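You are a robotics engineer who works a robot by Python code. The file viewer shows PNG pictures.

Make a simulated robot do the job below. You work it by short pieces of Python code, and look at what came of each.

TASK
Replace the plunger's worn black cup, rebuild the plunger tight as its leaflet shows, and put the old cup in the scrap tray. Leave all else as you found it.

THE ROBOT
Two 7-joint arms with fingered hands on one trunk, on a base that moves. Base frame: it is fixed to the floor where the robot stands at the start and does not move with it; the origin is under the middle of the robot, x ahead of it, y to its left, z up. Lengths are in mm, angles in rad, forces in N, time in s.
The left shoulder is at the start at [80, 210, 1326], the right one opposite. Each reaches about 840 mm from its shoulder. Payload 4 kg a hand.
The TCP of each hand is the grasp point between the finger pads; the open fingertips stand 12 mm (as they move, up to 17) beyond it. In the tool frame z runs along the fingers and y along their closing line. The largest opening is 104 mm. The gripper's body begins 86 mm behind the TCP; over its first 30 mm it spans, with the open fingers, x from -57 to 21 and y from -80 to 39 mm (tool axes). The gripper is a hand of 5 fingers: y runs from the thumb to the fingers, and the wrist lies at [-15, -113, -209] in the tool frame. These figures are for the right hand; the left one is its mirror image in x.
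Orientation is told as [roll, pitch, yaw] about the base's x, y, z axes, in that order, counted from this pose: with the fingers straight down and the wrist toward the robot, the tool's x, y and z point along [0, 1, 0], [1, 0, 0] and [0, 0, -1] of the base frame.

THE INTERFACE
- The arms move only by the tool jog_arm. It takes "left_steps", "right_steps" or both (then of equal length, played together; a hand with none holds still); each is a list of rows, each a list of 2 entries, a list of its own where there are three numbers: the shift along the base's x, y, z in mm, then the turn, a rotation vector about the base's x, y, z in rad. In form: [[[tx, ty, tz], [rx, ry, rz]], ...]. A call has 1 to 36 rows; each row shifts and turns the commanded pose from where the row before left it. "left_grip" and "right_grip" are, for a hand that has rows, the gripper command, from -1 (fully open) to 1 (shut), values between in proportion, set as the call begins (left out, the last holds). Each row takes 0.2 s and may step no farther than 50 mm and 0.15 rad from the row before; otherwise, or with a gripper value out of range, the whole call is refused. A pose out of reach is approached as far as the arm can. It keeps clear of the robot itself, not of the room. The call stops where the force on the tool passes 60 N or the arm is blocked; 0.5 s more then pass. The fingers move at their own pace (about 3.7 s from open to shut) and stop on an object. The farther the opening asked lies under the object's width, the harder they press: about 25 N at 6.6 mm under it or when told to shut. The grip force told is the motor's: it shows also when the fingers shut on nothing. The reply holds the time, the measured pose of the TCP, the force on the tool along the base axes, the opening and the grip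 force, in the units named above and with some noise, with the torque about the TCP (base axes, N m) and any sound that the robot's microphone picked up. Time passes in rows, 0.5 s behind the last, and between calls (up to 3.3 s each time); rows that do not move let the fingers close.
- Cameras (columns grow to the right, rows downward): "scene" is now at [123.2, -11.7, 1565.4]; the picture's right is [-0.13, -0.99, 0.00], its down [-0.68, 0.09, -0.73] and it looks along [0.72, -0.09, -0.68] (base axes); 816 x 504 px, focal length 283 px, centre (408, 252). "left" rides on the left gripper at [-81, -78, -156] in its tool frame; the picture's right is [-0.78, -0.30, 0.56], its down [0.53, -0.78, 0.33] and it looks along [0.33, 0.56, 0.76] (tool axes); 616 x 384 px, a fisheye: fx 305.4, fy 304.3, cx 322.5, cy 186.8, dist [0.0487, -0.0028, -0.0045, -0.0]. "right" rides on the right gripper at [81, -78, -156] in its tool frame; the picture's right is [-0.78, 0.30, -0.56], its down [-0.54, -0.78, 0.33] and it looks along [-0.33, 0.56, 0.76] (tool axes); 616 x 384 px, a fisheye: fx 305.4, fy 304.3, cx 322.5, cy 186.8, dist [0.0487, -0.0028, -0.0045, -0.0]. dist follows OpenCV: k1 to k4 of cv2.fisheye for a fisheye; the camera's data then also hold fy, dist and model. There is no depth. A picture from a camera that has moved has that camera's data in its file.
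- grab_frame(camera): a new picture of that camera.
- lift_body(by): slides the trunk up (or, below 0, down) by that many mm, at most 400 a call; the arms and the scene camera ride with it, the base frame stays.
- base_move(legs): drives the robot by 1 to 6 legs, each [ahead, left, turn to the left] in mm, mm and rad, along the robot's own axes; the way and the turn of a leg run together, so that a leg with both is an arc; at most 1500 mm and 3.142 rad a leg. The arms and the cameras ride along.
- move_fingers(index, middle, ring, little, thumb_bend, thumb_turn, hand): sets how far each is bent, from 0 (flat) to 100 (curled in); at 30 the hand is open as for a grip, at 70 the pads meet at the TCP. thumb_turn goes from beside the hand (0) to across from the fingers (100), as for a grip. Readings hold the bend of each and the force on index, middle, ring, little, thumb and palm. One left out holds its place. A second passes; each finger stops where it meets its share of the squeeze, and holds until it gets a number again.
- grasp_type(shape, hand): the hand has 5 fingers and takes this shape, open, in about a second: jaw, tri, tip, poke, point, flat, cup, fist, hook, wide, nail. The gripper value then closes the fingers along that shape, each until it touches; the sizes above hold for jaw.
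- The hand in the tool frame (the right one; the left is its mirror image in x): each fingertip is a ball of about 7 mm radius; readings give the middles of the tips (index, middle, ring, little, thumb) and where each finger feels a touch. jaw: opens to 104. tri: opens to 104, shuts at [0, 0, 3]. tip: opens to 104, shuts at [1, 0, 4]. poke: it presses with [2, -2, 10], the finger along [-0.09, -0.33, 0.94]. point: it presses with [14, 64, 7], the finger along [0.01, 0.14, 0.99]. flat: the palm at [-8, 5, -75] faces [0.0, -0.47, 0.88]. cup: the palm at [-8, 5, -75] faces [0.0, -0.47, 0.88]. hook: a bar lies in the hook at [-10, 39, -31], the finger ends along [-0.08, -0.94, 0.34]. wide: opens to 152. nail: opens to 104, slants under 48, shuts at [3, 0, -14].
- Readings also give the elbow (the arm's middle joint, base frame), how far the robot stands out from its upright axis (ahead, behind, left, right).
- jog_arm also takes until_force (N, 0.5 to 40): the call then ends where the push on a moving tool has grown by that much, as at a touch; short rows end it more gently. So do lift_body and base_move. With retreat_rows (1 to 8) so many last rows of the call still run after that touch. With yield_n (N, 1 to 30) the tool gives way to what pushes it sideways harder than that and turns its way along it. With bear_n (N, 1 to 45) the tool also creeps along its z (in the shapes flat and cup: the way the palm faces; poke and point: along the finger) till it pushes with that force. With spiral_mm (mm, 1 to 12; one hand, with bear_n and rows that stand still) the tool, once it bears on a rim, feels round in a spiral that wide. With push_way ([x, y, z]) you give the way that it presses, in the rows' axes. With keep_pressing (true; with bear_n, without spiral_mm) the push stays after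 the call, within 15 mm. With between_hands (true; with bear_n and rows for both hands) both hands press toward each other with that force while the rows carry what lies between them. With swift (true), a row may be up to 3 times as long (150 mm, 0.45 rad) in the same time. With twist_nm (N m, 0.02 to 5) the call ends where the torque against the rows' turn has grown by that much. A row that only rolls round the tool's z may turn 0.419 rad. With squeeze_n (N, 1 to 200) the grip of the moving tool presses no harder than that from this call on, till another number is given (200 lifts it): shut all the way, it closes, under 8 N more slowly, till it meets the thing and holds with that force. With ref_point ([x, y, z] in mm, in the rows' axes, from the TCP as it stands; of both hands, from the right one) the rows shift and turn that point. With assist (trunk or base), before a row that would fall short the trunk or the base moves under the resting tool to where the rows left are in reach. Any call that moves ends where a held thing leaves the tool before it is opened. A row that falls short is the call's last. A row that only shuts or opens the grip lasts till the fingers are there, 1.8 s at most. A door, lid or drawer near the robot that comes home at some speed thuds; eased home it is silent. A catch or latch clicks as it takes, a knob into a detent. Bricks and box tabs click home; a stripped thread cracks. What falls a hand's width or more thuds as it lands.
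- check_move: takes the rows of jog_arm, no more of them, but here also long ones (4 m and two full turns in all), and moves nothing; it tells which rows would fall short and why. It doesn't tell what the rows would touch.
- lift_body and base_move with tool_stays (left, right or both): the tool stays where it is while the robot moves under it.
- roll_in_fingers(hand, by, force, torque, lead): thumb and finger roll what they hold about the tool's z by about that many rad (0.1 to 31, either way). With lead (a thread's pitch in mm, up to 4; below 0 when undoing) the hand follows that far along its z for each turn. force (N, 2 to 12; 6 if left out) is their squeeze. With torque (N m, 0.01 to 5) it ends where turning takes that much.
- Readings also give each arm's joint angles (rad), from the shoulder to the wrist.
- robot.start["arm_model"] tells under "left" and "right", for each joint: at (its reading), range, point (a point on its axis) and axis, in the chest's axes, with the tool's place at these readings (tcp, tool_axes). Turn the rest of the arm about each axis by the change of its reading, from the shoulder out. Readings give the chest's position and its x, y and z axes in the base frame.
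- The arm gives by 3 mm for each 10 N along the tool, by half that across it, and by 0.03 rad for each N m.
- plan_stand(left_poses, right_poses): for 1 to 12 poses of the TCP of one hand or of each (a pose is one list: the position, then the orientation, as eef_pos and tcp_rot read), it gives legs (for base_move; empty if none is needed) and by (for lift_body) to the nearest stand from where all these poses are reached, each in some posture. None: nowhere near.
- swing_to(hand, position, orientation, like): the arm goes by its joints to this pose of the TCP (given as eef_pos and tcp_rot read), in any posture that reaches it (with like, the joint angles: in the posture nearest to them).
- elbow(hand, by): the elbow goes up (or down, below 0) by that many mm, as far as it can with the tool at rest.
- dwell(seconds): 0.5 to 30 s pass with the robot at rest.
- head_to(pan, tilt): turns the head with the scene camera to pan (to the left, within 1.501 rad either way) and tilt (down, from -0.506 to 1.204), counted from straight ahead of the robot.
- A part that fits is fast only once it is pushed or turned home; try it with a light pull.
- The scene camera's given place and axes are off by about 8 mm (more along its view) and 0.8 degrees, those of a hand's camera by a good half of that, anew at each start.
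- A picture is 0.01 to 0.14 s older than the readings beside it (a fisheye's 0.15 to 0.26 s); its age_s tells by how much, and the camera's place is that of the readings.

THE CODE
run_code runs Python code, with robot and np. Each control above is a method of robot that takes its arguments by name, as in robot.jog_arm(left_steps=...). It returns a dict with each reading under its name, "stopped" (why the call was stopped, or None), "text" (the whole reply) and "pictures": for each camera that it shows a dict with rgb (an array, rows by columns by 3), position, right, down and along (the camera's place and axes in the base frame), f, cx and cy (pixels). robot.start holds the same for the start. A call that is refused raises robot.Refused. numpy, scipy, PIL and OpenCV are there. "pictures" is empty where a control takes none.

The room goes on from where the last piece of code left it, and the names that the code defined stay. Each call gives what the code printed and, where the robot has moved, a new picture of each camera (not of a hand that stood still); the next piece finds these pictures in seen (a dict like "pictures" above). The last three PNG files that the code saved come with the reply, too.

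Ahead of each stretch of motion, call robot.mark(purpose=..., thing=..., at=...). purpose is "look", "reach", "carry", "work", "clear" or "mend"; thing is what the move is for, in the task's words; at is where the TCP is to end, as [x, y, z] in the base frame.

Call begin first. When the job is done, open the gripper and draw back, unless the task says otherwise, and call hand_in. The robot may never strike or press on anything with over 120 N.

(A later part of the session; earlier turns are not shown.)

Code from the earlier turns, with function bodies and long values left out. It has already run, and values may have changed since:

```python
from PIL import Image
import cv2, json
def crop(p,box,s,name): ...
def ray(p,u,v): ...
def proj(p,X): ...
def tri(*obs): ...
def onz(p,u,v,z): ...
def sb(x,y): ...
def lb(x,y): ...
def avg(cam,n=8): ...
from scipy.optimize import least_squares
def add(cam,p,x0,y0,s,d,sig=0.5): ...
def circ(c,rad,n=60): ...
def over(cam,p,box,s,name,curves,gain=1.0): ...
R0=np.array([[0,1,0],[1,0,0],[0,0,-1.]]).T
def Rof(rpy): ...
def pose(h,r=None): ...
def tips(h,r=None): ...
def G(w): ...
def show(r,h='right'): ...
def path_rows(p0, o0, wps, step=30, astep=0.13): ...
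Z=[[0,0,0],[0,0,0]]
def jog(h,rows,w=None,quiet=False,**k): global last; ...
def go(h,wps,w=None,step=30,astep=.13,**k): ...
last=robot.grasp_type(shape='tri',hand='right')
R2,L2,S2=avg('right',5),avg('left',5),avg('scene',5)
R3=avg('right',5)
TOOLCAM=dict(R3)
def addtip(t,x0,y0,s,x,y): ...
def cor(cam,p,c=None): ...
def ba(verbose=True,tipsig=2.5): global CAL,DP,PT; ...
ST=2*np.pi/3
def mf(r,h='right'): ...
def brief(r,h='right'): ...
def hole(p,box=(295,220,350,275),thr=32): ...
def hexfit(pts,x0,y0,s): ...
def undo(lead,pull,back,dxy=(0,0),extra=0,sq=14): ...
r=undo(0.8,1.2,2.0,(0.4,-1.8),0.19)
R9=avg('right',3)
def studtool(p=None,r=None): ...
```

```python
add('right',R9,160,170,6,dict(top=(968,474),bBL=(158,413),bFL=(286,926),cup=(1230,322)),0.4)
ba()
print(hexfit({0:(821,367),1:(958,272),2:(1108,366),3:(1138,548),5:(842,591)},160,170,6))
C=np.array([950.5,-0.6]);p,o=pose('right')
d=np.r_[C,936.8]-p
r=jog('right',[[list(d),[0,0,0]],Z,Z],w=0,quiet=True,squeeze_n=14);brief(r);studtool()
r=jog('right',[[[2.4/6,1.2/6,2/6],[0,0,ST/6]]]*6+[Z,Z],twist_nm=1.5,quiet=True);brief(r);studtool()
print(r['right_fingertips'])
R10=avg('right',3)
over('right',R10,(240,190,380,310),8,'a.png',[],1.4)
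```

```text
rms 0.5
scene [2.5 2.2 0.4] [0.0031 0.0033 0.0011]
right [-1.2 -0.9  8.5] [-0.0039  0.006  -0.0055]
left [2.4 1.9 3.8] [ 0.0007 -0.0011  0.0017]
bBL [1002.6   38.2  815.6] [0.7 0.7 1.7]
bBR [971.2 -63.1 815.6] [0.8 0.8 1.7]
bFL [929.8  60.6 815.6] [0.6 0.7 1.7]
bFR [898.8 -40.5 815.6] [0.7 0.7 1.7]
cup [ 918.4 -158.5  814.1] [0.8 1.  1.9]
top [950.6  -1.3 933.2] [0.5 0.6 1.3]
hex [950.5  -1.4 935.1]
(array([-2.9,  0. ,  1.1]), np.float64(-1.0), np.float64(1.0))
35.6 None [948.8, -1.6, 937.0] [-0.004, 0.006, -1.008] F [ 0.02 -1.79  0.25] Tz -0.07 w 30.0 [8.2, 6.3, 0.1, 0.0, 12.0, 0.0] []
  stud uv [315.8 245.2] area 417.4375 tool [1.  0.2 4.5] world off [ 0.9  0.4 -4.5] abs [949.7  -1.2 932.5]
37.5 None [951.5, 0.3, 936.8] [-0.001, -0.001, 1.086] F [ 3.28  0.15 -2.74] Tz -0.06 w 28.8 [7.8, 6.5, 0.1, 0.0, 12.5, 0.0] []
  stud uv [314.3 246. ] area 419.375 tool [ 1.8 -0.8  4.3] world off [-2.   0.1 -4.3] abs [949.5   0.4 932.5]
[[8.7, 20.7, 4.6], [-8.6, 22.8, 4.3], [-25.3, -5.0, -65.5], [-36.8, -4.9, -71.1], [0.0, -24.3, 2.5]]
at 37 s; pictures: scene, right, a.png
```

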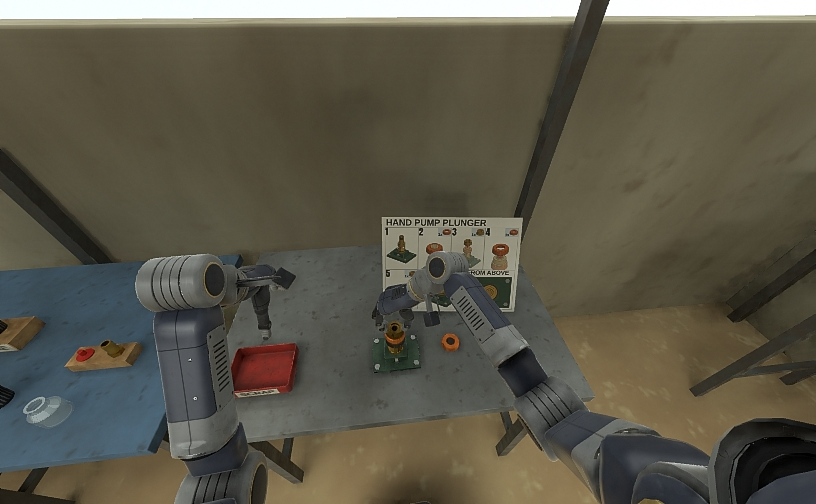

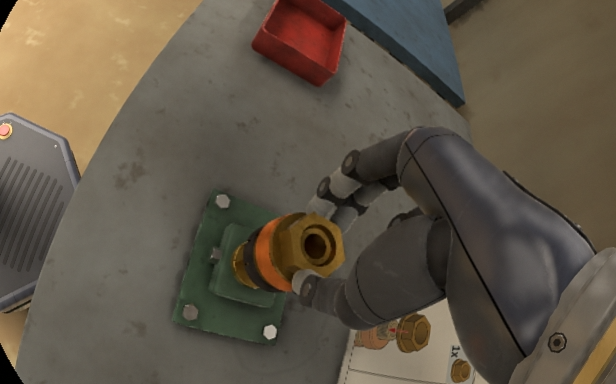

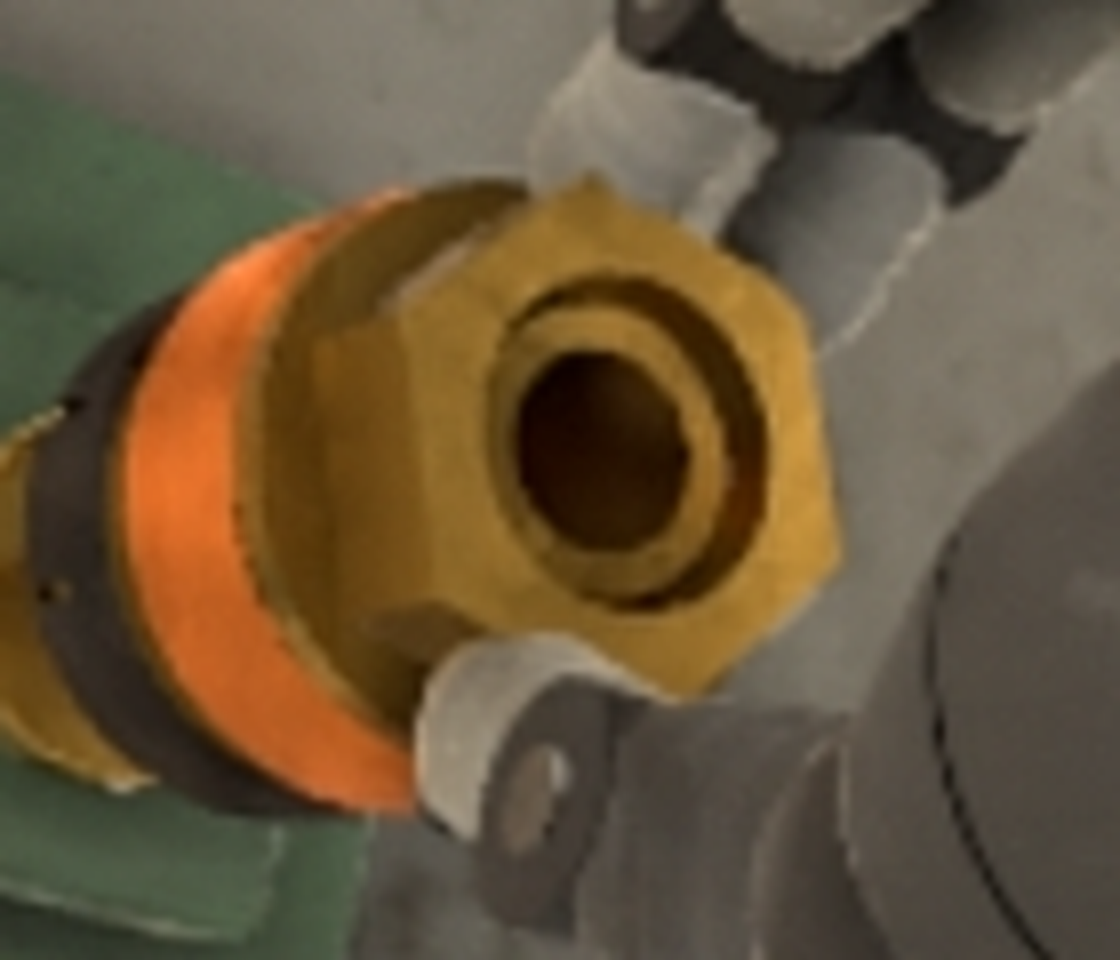

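```python
TOT=469
def undo(back,fwd,sq=14):
    r=jog('right',[Z],w=47,quiet=True)
    if r['right_grip_width']<43: brief(r);raise Exception('not open')
    r=jog('right',[[list(np.array(back)/6),[0,0,-ST/6]]]*6,quiet=True);brief(r);w0=studtool()
    r=jog('right',[Z],w=0,quiet=True,squeeze_n=sq);brief(r)
    r=jog('right',[[list(np.array(fwd)/6),[0,0,ST/6]]]*6+[Z,Z],twist_nm=1.5,quiet=True);brief(r);w1=studtool()
    return r,w0,w1
back=np.array([-2.2,-1.0,-1.2]);fwd=np.array([1.2,0.6,2.3])
for i in range(2):
    r,w0,w1=undo(back,fwd);TOT+=120
    if mf(r)[2]>-2.2 or r['stopped'] or np.linalg.norm(mf(r)[:2])>6: break
    back=np.array([-1.2,-0.6,-1.6]);back[:2]+=0.3*(w0+w1)[:2]
print(TOT)
R10=avg('right',3)
over('right',R10,(240,190,380,310),8,'a.png',[],1.4)
```

```text
41.1 None [948.7, -1.5, 936.3] [-0.001, 0.002, -1.011] F [-0.1  0.5  0.5] Tz -0.01 w 47.0 [0.1, 0.0, 0.1, 0.0, 0.0, 0.0] []
  stud uv [317.6 244.7] area 494.75 tool [0.3 0.9 3.8] world off [ 0.7 -0.6 -3.8] abs [949.4  -2.1 932.5]
43.1 None [948.3, -1.4, 935.9] [0.002, 0.004, -1.01] F [-0.04 -0.16  0.1 ] Tz 0.02 w 31.3 [5.5, 6.8, 0.1, 0.0, 12.9, 0.0] []
44.9 None [951.6, -0.9, 938.6] [-0.004, -0.003, 1.083] F [ 2.14  1.64 -0.77] Tz -0.04 w 29.7 [6.4, 8.0, 0.0, 0.0, 11.2, 0.0] []
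  stud uv [315.  245.3] area 404.625 tool [0.7 0.7 6.1] world off [-0.3  1.  -6.1] abs [951.3   0.1 932.5]
589
at 45 s; pictures: scene, a.png
```

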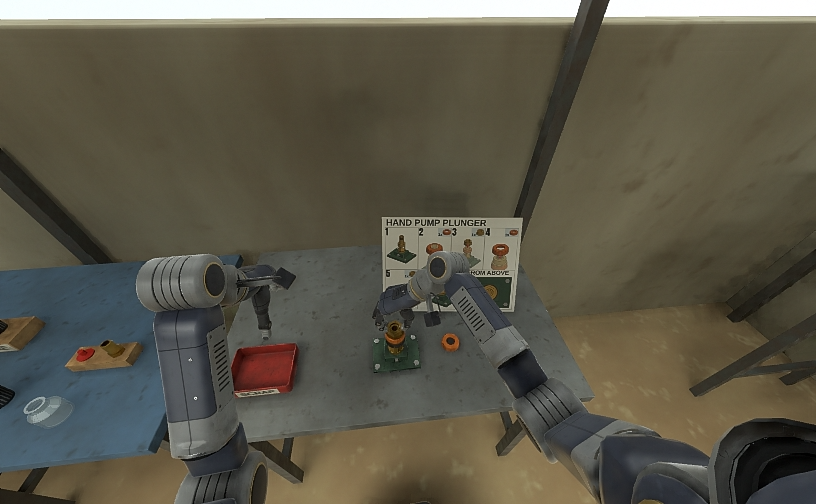

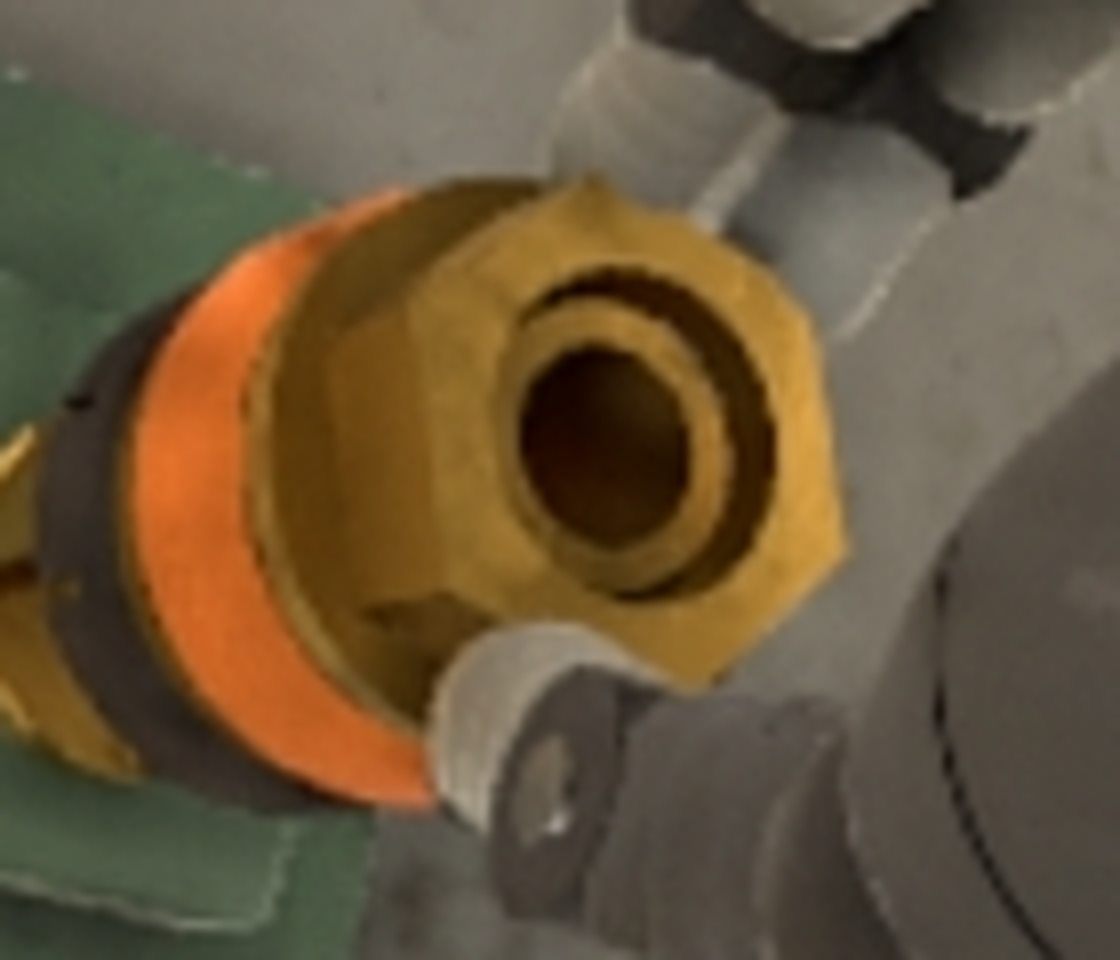

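```python
r=jog('right',[[[0,0,1],[0,0,0]]]*3+[Z,Z],until_force=4,quiet=True);brief(r)
R10=avg('right',3)
over('right',R10,(240,190,380,310),8,'a.png',[],1.4)
```

```text
46.2 stopped in row 4 (right hand): the force on the tool changed by as much as was asked; the commanded pose now lies on the row's line, as far along as the tool got [951.4, -1.0, 938.7] [-0.008, 0.001, 1.089] F [ 2.1  2.3 -0.5] Tz -0.04 w 29.0 [6.2, 7.9, 0.0, 0.0, 11.4, 0.0] []
at 46 s; pictures: scene, a.png
```

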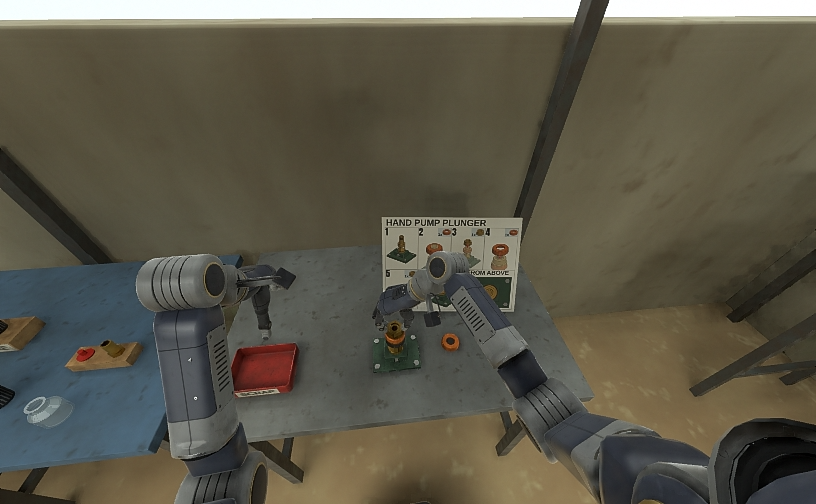

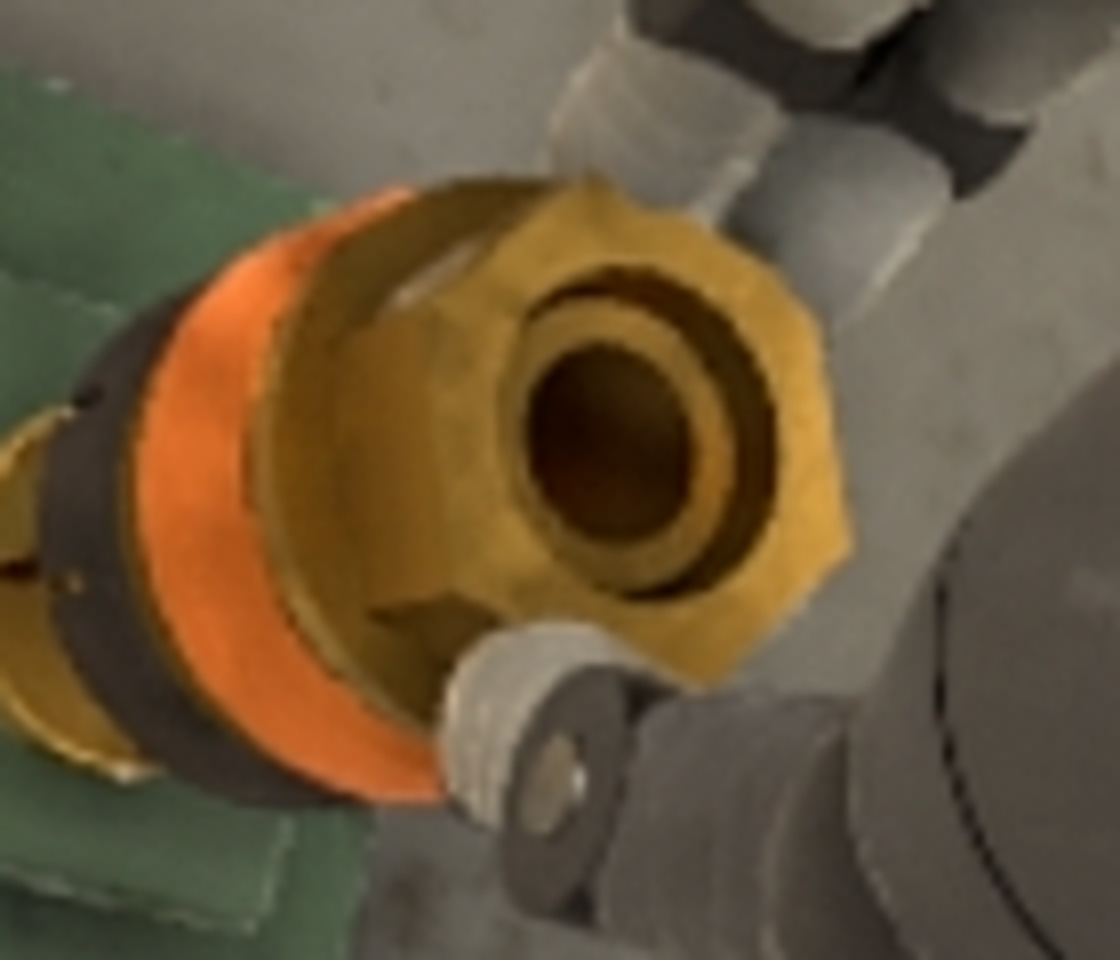

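```python
back=np.array([-0.9,-0.6,-0.6]);fwd=np.array([1.0,0.8,3.6])
for i in range(3):
    r,w0,w1=undo(back,fwd);TOT+=120
    if mf(r)[2]>-2.2 or r['stopped'] or np.linalg.norm(mf(r)[:2])>6: break
    back=np.array([-1.0,-0.8,-2.8])
print(TOT)
R10=avg('right',3)
over('right',R10,(240,190,380,310),8,'a.png',[],1.4)
```

```text
49.5 None [948.2, -2.3, 938.8] [-0.004, 0.006, -1.008] F [ 1.1 -1.2 -0.4] Tz -0.01 w 46.3 [0.1, 0.1, 0.0, 0.0, 0.0, 0.0] []
  stud uv [315.2 247.6] area 426.5625 tool [-0.1 -0.5  6.3] world off [-0.4  0.4 -6.3] abs [947.8  -1.9 932.5]
51.0 None [949.3, -1.8, 936.4] [-0.009, 0.003, -1.005] F [ 0.01 -0.2   0.09] Tz -0.02 w 30.9 [7.0, 6.9, 0.0, 0.0, 14.1, 0.0] []
52.8 None [952.7, 0.3, 939.4] [-0.004, 0.003, 1.092] F [-0.01  2.06 -6.88] Tz -0.06 w 30.2 [7.8, 6.5, 0.0, 0.0, 11.9, 0.1] []
  stud uv [312.5 245.5] area 436.375 tool [1.8 0.1 6.9] world off [-1.5  0.9 -6.9] abs [951.2   1.2 932.5]
56.9 None [949.2, -0.9, 938.4] [-0.001, 0.002, -1.01] F [0.1 1.1 0.7] Tz 0.03 w 46.8 [0.0, 0.0, 0.0, 0.0, 0.1, 0.1] []
  stud uv [314.4 247.2] area 430.375 tool [ 0.7 -0.7  5.9] world off [ 0.2  1.  -5.9] abs [949.4   0.1 932.5]
58.4 None [950.9, -1.8, 939.2] [-0.006, 0.003, -1.006] F [ 0.57 -0.61 -0.29] Tz 0.03 w 30.3 [6.1, 7.1, 0.0, 0.1, 12.0, 0.1] []
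60.2 None [951.5, -0.6, 940.3] [-0.01, -0.001, 1.09] F [ 1.72  2.88 -5.11] Tz -0.06 w 29.5 [7.3, 7.8, 0.0, 0.1, 11.6, 0.0] []
  stud uv [312.4 247. ] area 432.0 tool [ 1.1 -0.4  7.8] world off [-1.1  0.1 -7.8] abs [950.4  -0.5 932.5]
64.2 None [950.1, -0.6, 940.8] [-0.005, 0.001, -1.01] F [ 0.   0.6 -1. ] Tz -0.01 w 46.8 [0.0, 0.0, 0.0, 0.0, 0.0, 0.1] []
  stud uv [313.9 246.9] area 430.4375 tool [-0.1  0.4  8.3] world off [ 0.1 -0.4 -8.3] abs [950.2  -1.  932.5]
65.7 None [950.3, -0.9, 940.8] [-0.004, 0.002, -1.005] F [ 0.31 -0.11  0.13] Tz -0.02 w 30.7 [8.0, 5.4, 0.0, 0.0, 12.4, 0.0] []
67.5 None [950.1, -1.6, 941.6] [-0.008, -0.002, 1.095] F [ 1.65  3.43 -3.77] Tz -0.05 w 29.4 [9.3, 6.1, 0.0, 0.1, 11.3, 0.0] []
  stud uv [312.5 246.6] area 432.4375 tool [0.5 0.4 9.1] world off [-0.2  0.6 -9.1] abs [949.9  -1.  932.5]
949
at 68 s; pictures: scene, a.png
```

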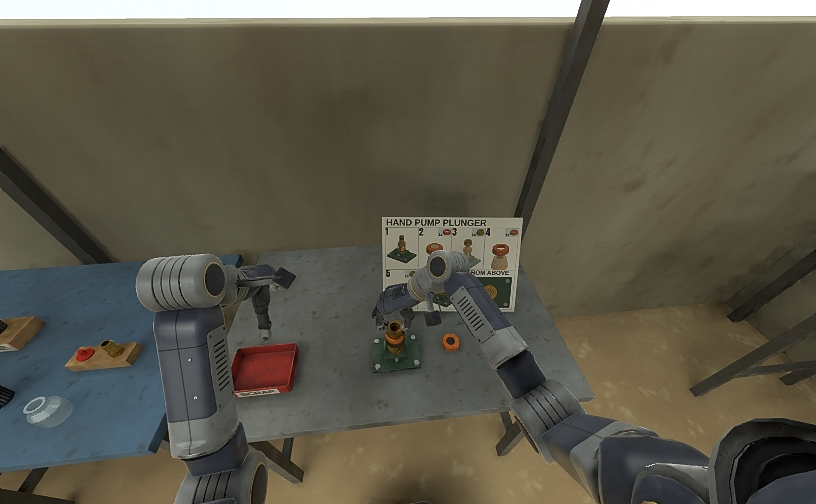

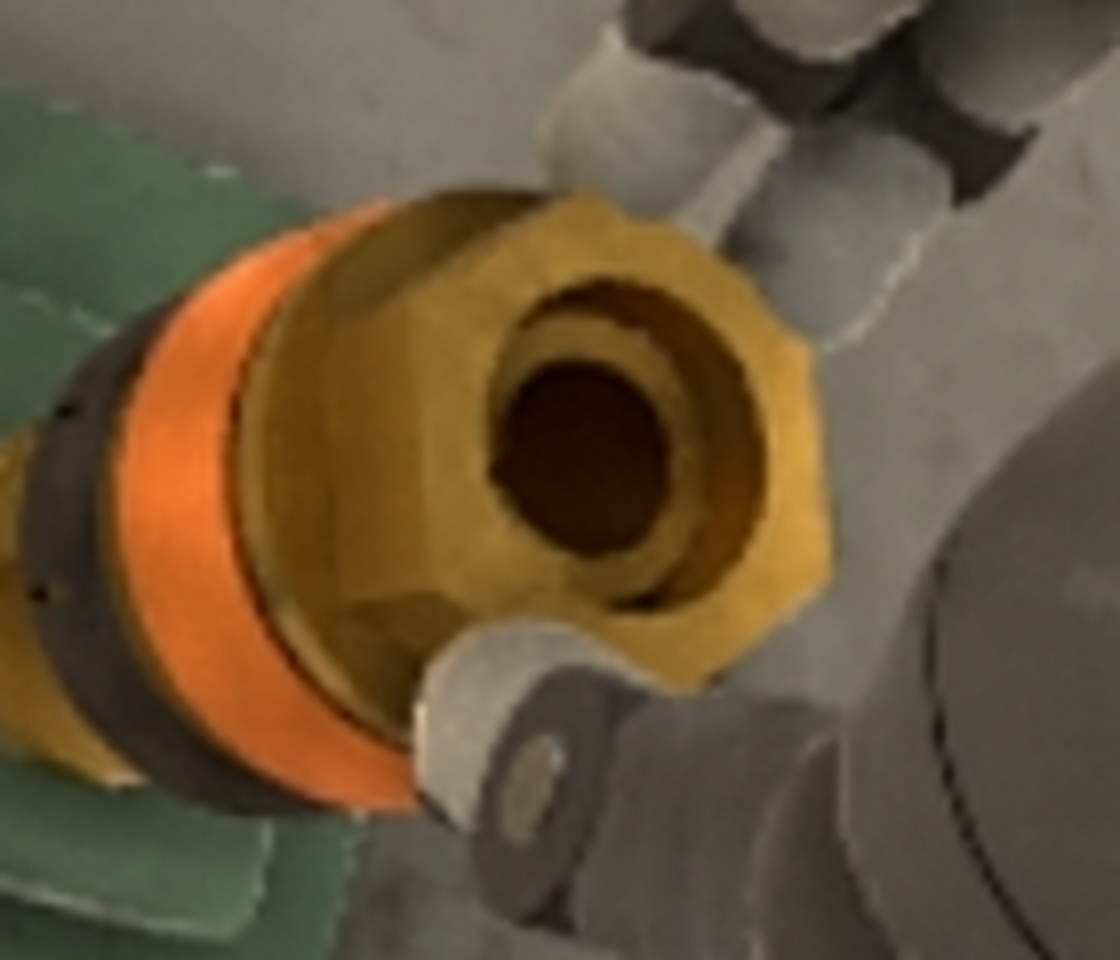

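```python
back=np.array([-1.0,-0.8,-3.8]);fwd=np.array([1.2,1.2,3.8])
for i in range(3):
    r,w0,w1=undo(back,fwd);TOT+=120
    if mf(r)[2]>-2.2 or r['stopped'] or np.linalg.norm(mf(r)[:2])>6: break
    back=np.array([-1.2,-1.2,-3.15])
print(TOT)
R10=avg('right',3)
over('right',R10,(240,190,380,310),8,'a.png',[],1.4)
```

```text
71.6 None [949.9, -0.9, 940.6] [-0.004, 0.0, -1.001] F [ 0.  -0.4 -0.5] Tz -0.01 w 46.5 [0.0, 0.0, 0.1, 0.1, 0.0, 0.0] []
  stud uv [314.7 247.4] area 437.75 tool [-0.7  0.3  8.1] world off [-0.5 -0.6 -8.1] abs [949.4  -1.5 932.5]
73.1 None [950.0, -1.1, 939.1] [-0.004, 0.001, -1.003] F [ 0.06 -0.27 -0.07] Tz 0.01 w 29.9 [6.3, 7.0, 0.0, 0.0, 13.3, 0.0] []
75.0 None [950.7, -1.1, 940.5] [-0.005, 0.002, 1.09] F [ 0.62  2.51 -6.75] Tz -0.03 w 29.1 [7.2, 7.6, 0.0, 0.0, 12.3, 0.0] []
  stud uv [313.  246.2] area 428.1875 tool [0.8 0.4 8. ] world off [-0.5  0.7 -8. ] abs [950.2  -0.4 932.5]
79.5 None [949.5, -0.7, 941.1] [-0.002, 0.005, -1.006] F [0.4 0.5 0.3] Tz 0.03 w 46.4 [0.1, 0.0, 0.0, 0.0, 0.1, 0.1] []
  stud uv [312.8 246.9] area 455.25 tool [0.4 0.1 8.6] world off [ 0.4  0.2 -8.6] abs [949.9  -0.5 932.5]
81.0 None [949.9, -2.0, 939.5] [-0.005, 0.007, -1.002] F [ 0.53 -0.83 -0.02] Tz -0.02 w 29.7 [8.3, 7.8, 0.1, 0.0, 14.4, 0.0] []
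82.8 None [951.9, 0.7, 941.8] [-0.006, 0.006, 1.095] F [ 2.59  1.19 -4.16] Tz -0.08 w 26.8 [8.0, 7.6, 0.1, 0.0, 13.0, 0.0] []
  stud uv [311.1 247.2] area 435.625 tool [ 1.1 -0.3  9.3] world off [-1.1  0.2 -9.3] abs [950.8   0.9 932.5]
86.8 None [949.3, -0.6, 942.2] [0.0, 0.006, -1.01] F [ 0.1 -0.9  0.1] Tz -0.04 w 46.6 [0.1, 0.0, 0.1, 0.0, 0.0, 0.1] []
  stud uv [313.1 247.1] area 432.875 tool [-0.3  0.7  9.7] world off [ 0.1 -0.7 -9.7] abs [949.4  -1.3 932.5]
88.3 None [949.1, -0.9, 942.0] [-0.005, 0.007, -1.003] F [ 0.27 -0.39  0.12] Tz -0.03 w 29.8 [6.8, 6.7, 0.1, 0.0, 13.1, 0.0] []
90.2 None [951.4, -0.9, 941.9] [-0.008, -0.002, 1.09] F [ 0.37  1.78 -4.4 ] Tz -0.06 w 28.7 [7.4, 7.0, 0.0, 0.0, 12.1, 0.1] []
  stud uv [310.9 246.9] area 432.3125 tool [ 1.3 -0.1  9.4] world off [-1.1  0.5 -9.4] abs [950.3  -0.4 932.5]
1309
at 90 s; pictures: scene, a.png
```

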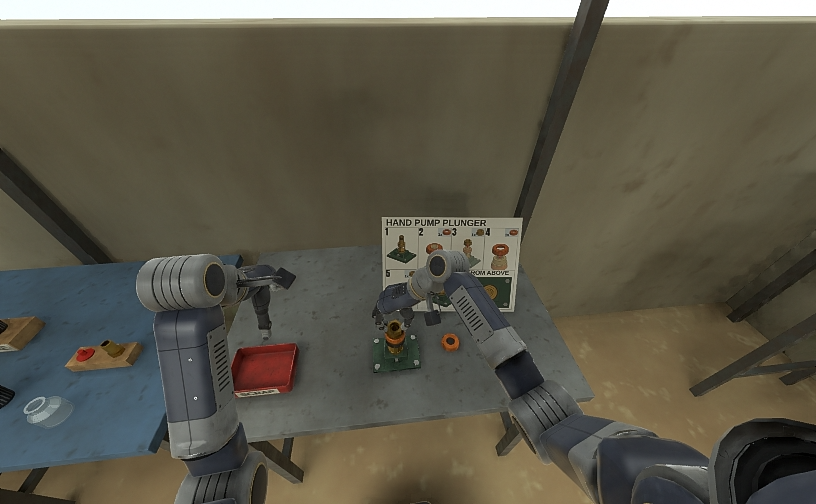

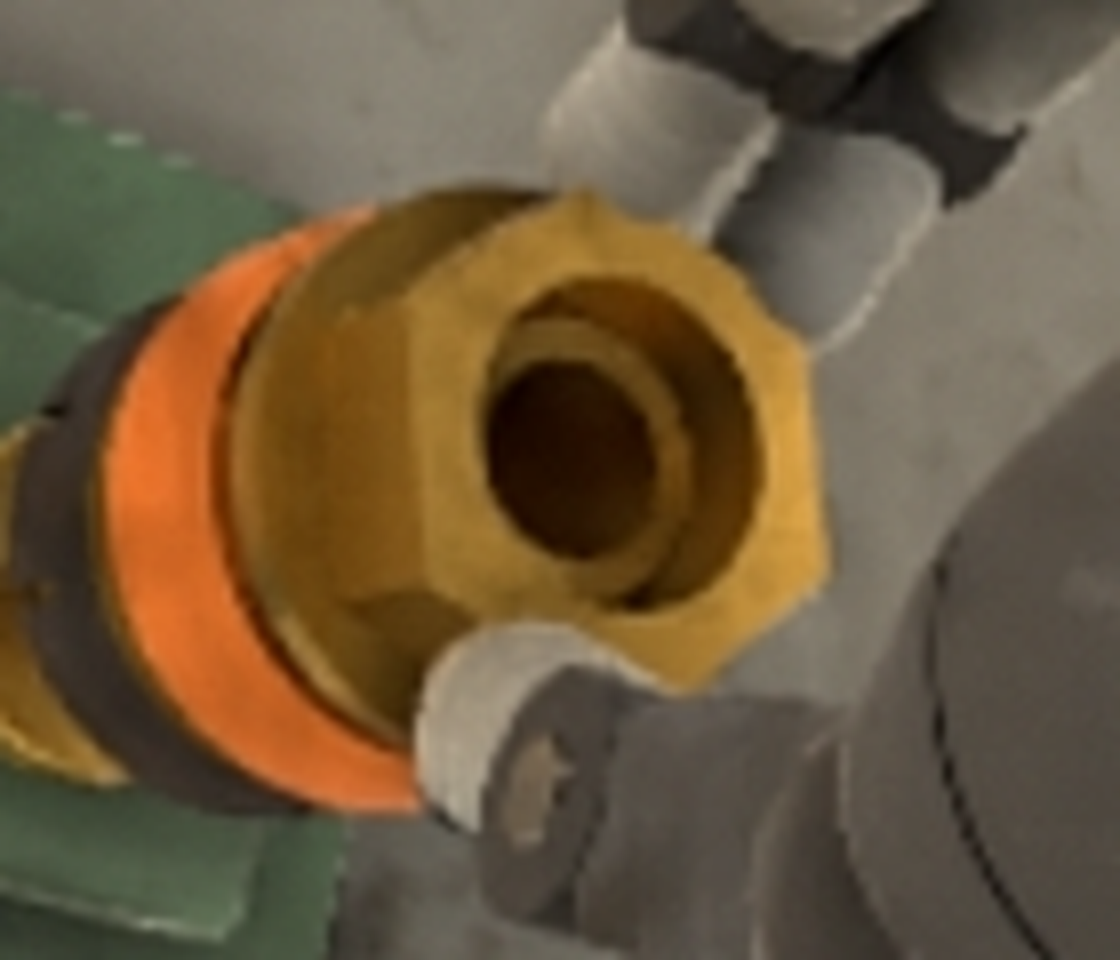

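```python
back=np.array([-1.2,-1.2,-4.2]);fwd=np.array([1.2,1.2,3.8])
for i in range(4):
    r,w0,w1=undo(back,fwd);TOT+=120
    if mf(r)[2]>-2.2 or r['stopped'] or np.linalg.norm(mf(r)[:2])>6: break
    back=np.array([-1.2,-1.2,-3.2])
print(TOT)
R10=avg('right',3)
over('right',R10,(240,190,380,310),8,'a.png',[],1.4)
```

```text
94.4 None [948.9, -2.0, 941.0] [-0.005, 0.005, -1.007] F [ 0.2 -0.6 -0.3] Tz 0.0 w 45.6 [0.0, 0.0, 0.1, 0.0, 0.1, 0.1] []
  stud uv [312.3 246.4] area 449.25 tool [0.9 0.2 8.5] world off [ 0.8  0.3 -8.5] abs [949.7  -1.7 932.5]
95.9 None [949.2, -2.3, 940.7] [-0.006, 0.004, -1.005] F [ 0.42 -1.    0.17] Tz 0.04 w 28.0 [7.8, 7.1, 0.0, 0.1, 13.1, 0.0] []
97.7 None [951.1, 0.6, 941.2] [-0.011, -0.003, 1.089] F [ 3.13  1.93 -3.92] Tz -0.05 w 27.9 [7.9, 7.5, 0.0, 0.1, 11.8, 0.1] []
  stud uv [311.6 247.1] area 433.5 tool [ 1.1 -0.3  8.7] world off [-1.   0.2 -8.7] abs [950.1   0.8 932.5]
102.2 None [950.3, -1.1, 940.0] [-0.005, -0.001, -1.006] F [ 0.1 -0.3  0.2] Tz 0.0 w 46.8 [0.0, 0.0, 0.0, 0.0, 0.0, 0.0] []
  stud uv [314.5 244.5] area 687.625 tool [0.5 1.7 7.5] world off [ 1.3 -1.2 -7.5] abs [951.6  -2.3 932.5]
103.7 None [949.8, -2.9, 940.6] [-0.004, 0.002, -1.002] F [0.19 0.05 0.03] Tz -0.02 w 31.5 [6.5, 6.7, 0.0, 0.0, 13.2, 0.0] []
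105.5 None [950.6, 0.6, 944.3] [-0.006, 0.003, 1.089] F [ 0.43  1.73 -1.56] Tz -0.05 w 30.7 [6.6, 8.0, 0.1, 0.0, 12.2, 0.0] []
  stud uv [316.6 242.5] area 761.9375 tool [-2.7  5.7 11.8] world off [  5.1   3.7 -11.8] abs [955.7   4.3 932.5]
1549
at 106 s; pictures: scene, a.png
```

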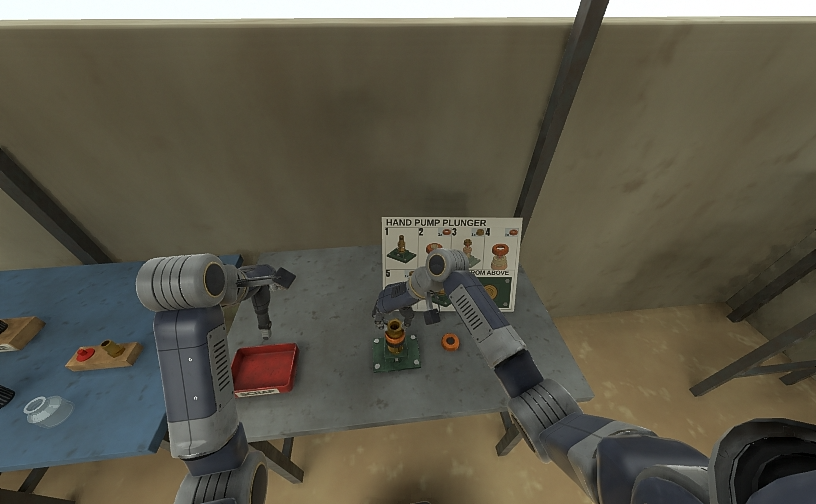

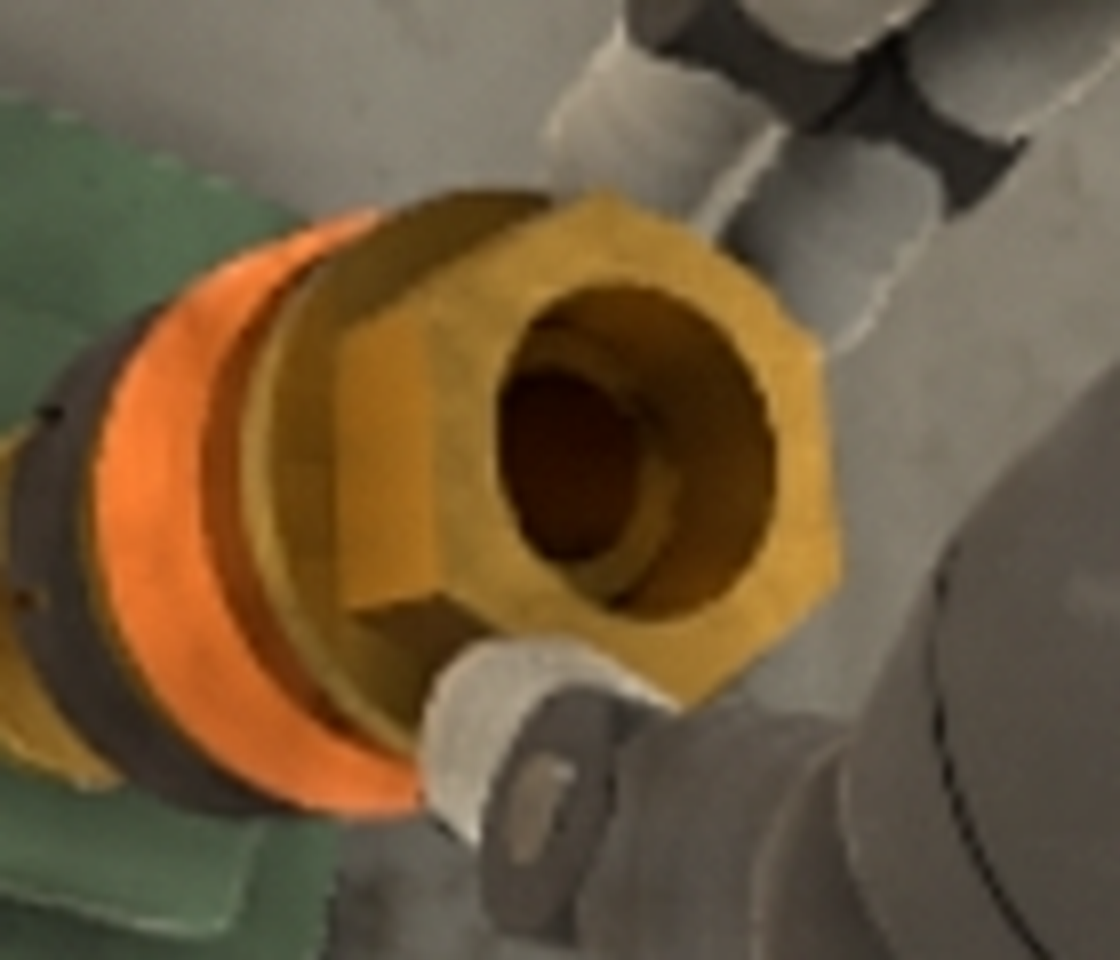

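```python
robot.mark(purpose='carry',thing="plunger's nut",at=[950.5,0,972])
r=jog('right',[[[0,0,2],[0,0,0]]]*2+[[[0,0,5],[0,0,0]]]*5,until_force=5,quiet=True);brief(r)
R11=avg('right',4);S11=avg('scene',3)
over('right',R11,(170,170,380,350),6,'a.png',[],1.4)
A_=np.array([np.cos(-.29),np.sin(-.29),0]);L_=np.array([-A_[1],A_[0],0]);C3=np.array([950.4,-0.8,0])
for uv in((300,435),(540,405)):
    e=onz(cor('scene',S11),*uv,798)-C3;print(e@A_,e@L_)
```

```text
107.3 None [951.0, -0.8, 975.6] [-0.003, 0.005, 1.087] F [ 0.1  1.  -1. ] Tz -0.01 w 30.3 [5.9, 7.2, 0.0, 0.0, 13.0, 0.0] []
-175.32610297533589 239.56856558297025
-179.33455688458014 -348.8476411085666
at 107 s; pictures: scene, right, a.png
```

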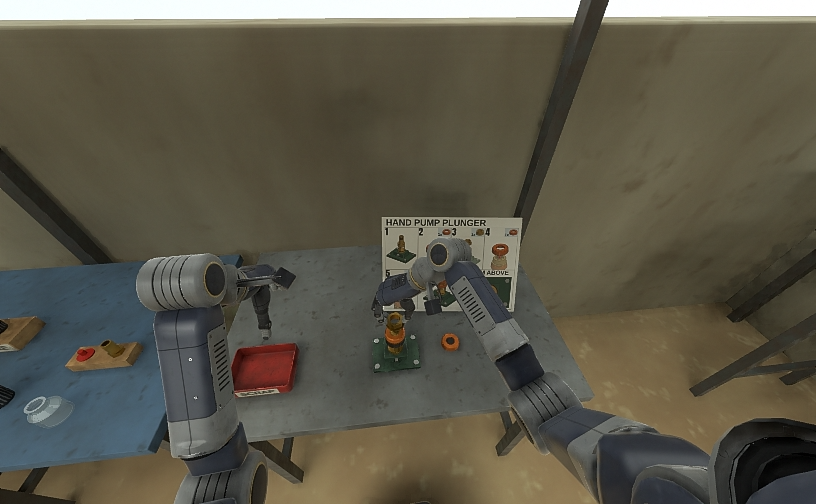

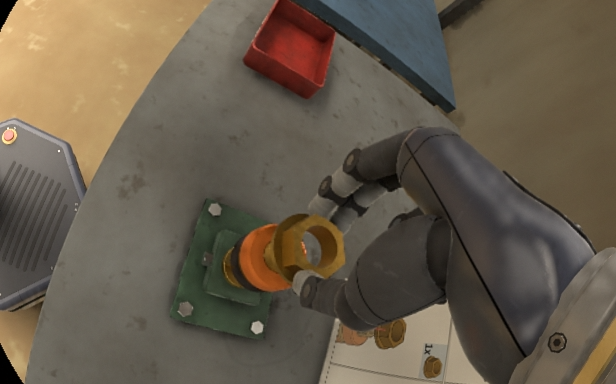

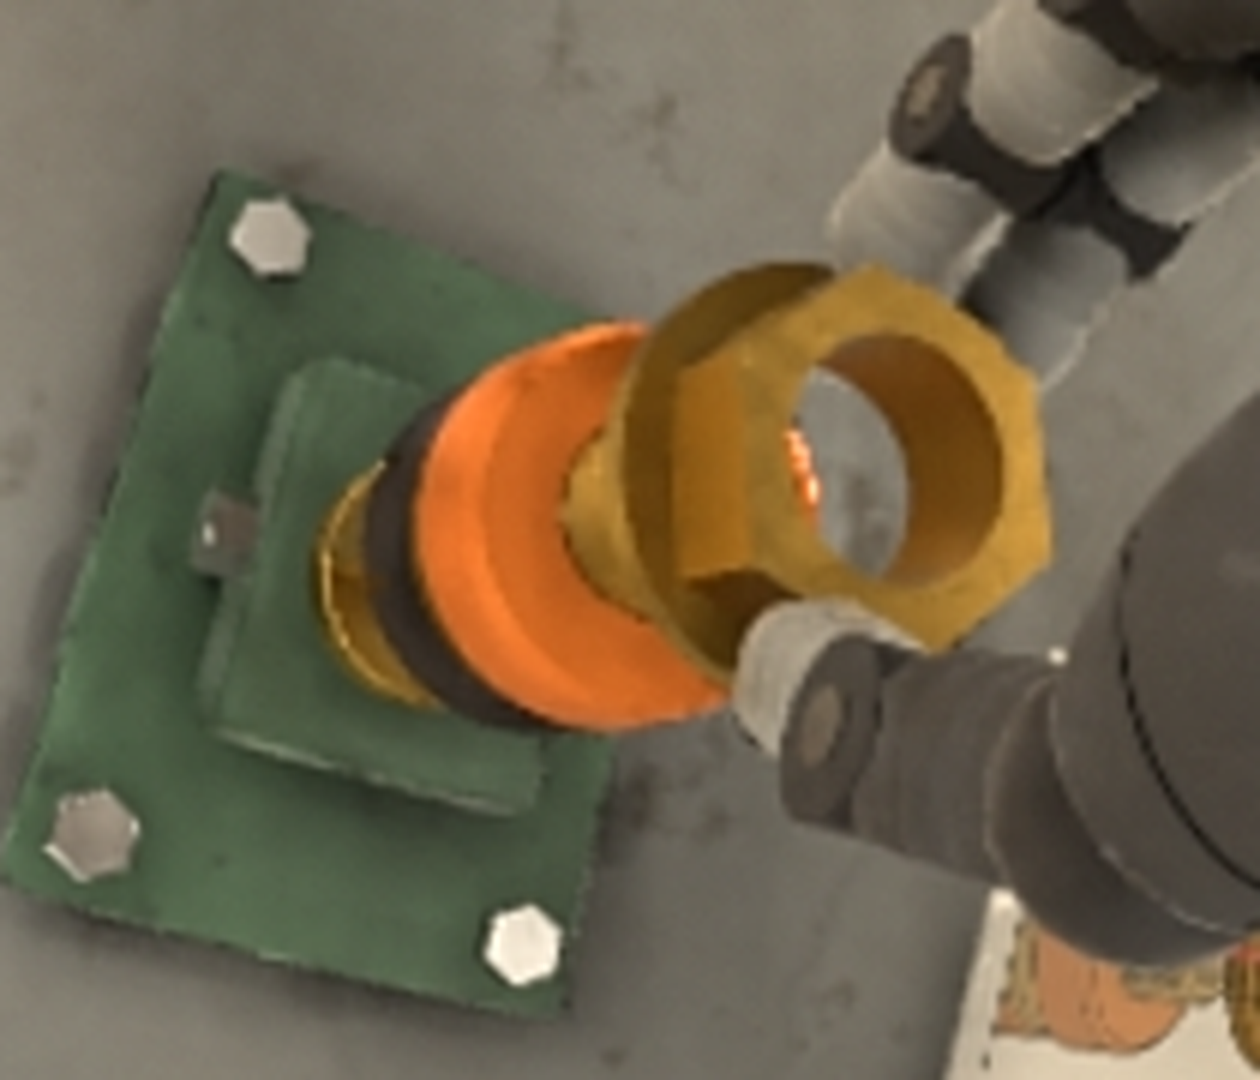

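```python
BL,TL,TR=PT['lBL'],PT['lTL'],PT['lTR'];print(BL,TL,TR)
def rect(cam,p,s0,s1,t0,t1,W,gain=1.3):
    ex=TR-TL;ey=BL-TL;Hh=int(W*(t1-t0)*np.linalg.norm(ey)/((s1-s0)*np.linalg.norm(ex)))
    s,t=np.meshgrid(np.linspace(s0,s1,W),np.linspace(t0,t1,Hh));X=TL+s[...,None]*ex+t[...,None]*ey
    uv=proj(cor(cam,p),X.reshape(-1,3)).reshape(Hh,W,2).astype(np.float32)
    return np.clip(cv2.remap(p['rgb'],uv[...,0],uv[...,1],cv2.INTER_LANCZOS4)*gain,0,255).astype(np.uint8)
Image.fromarray(np.vstack([rect('right',q,.25,1,.12,.6,1300) for q in(R2,R3)])).save('a.png')
Image.fromarray(np.vstack([rect('right',q,0,.65,.52,1,1200) for q in(R9,R3)])).save('b.png')
```

```text
[1101.69829696  -16.25014352  805.07731111] [1243.69275876  -77.13814379 1062.4614225 ] [1070.36091698 -461.44168023 1064.7191328 ]
at 107 s; pictures: a.png, b.png
```

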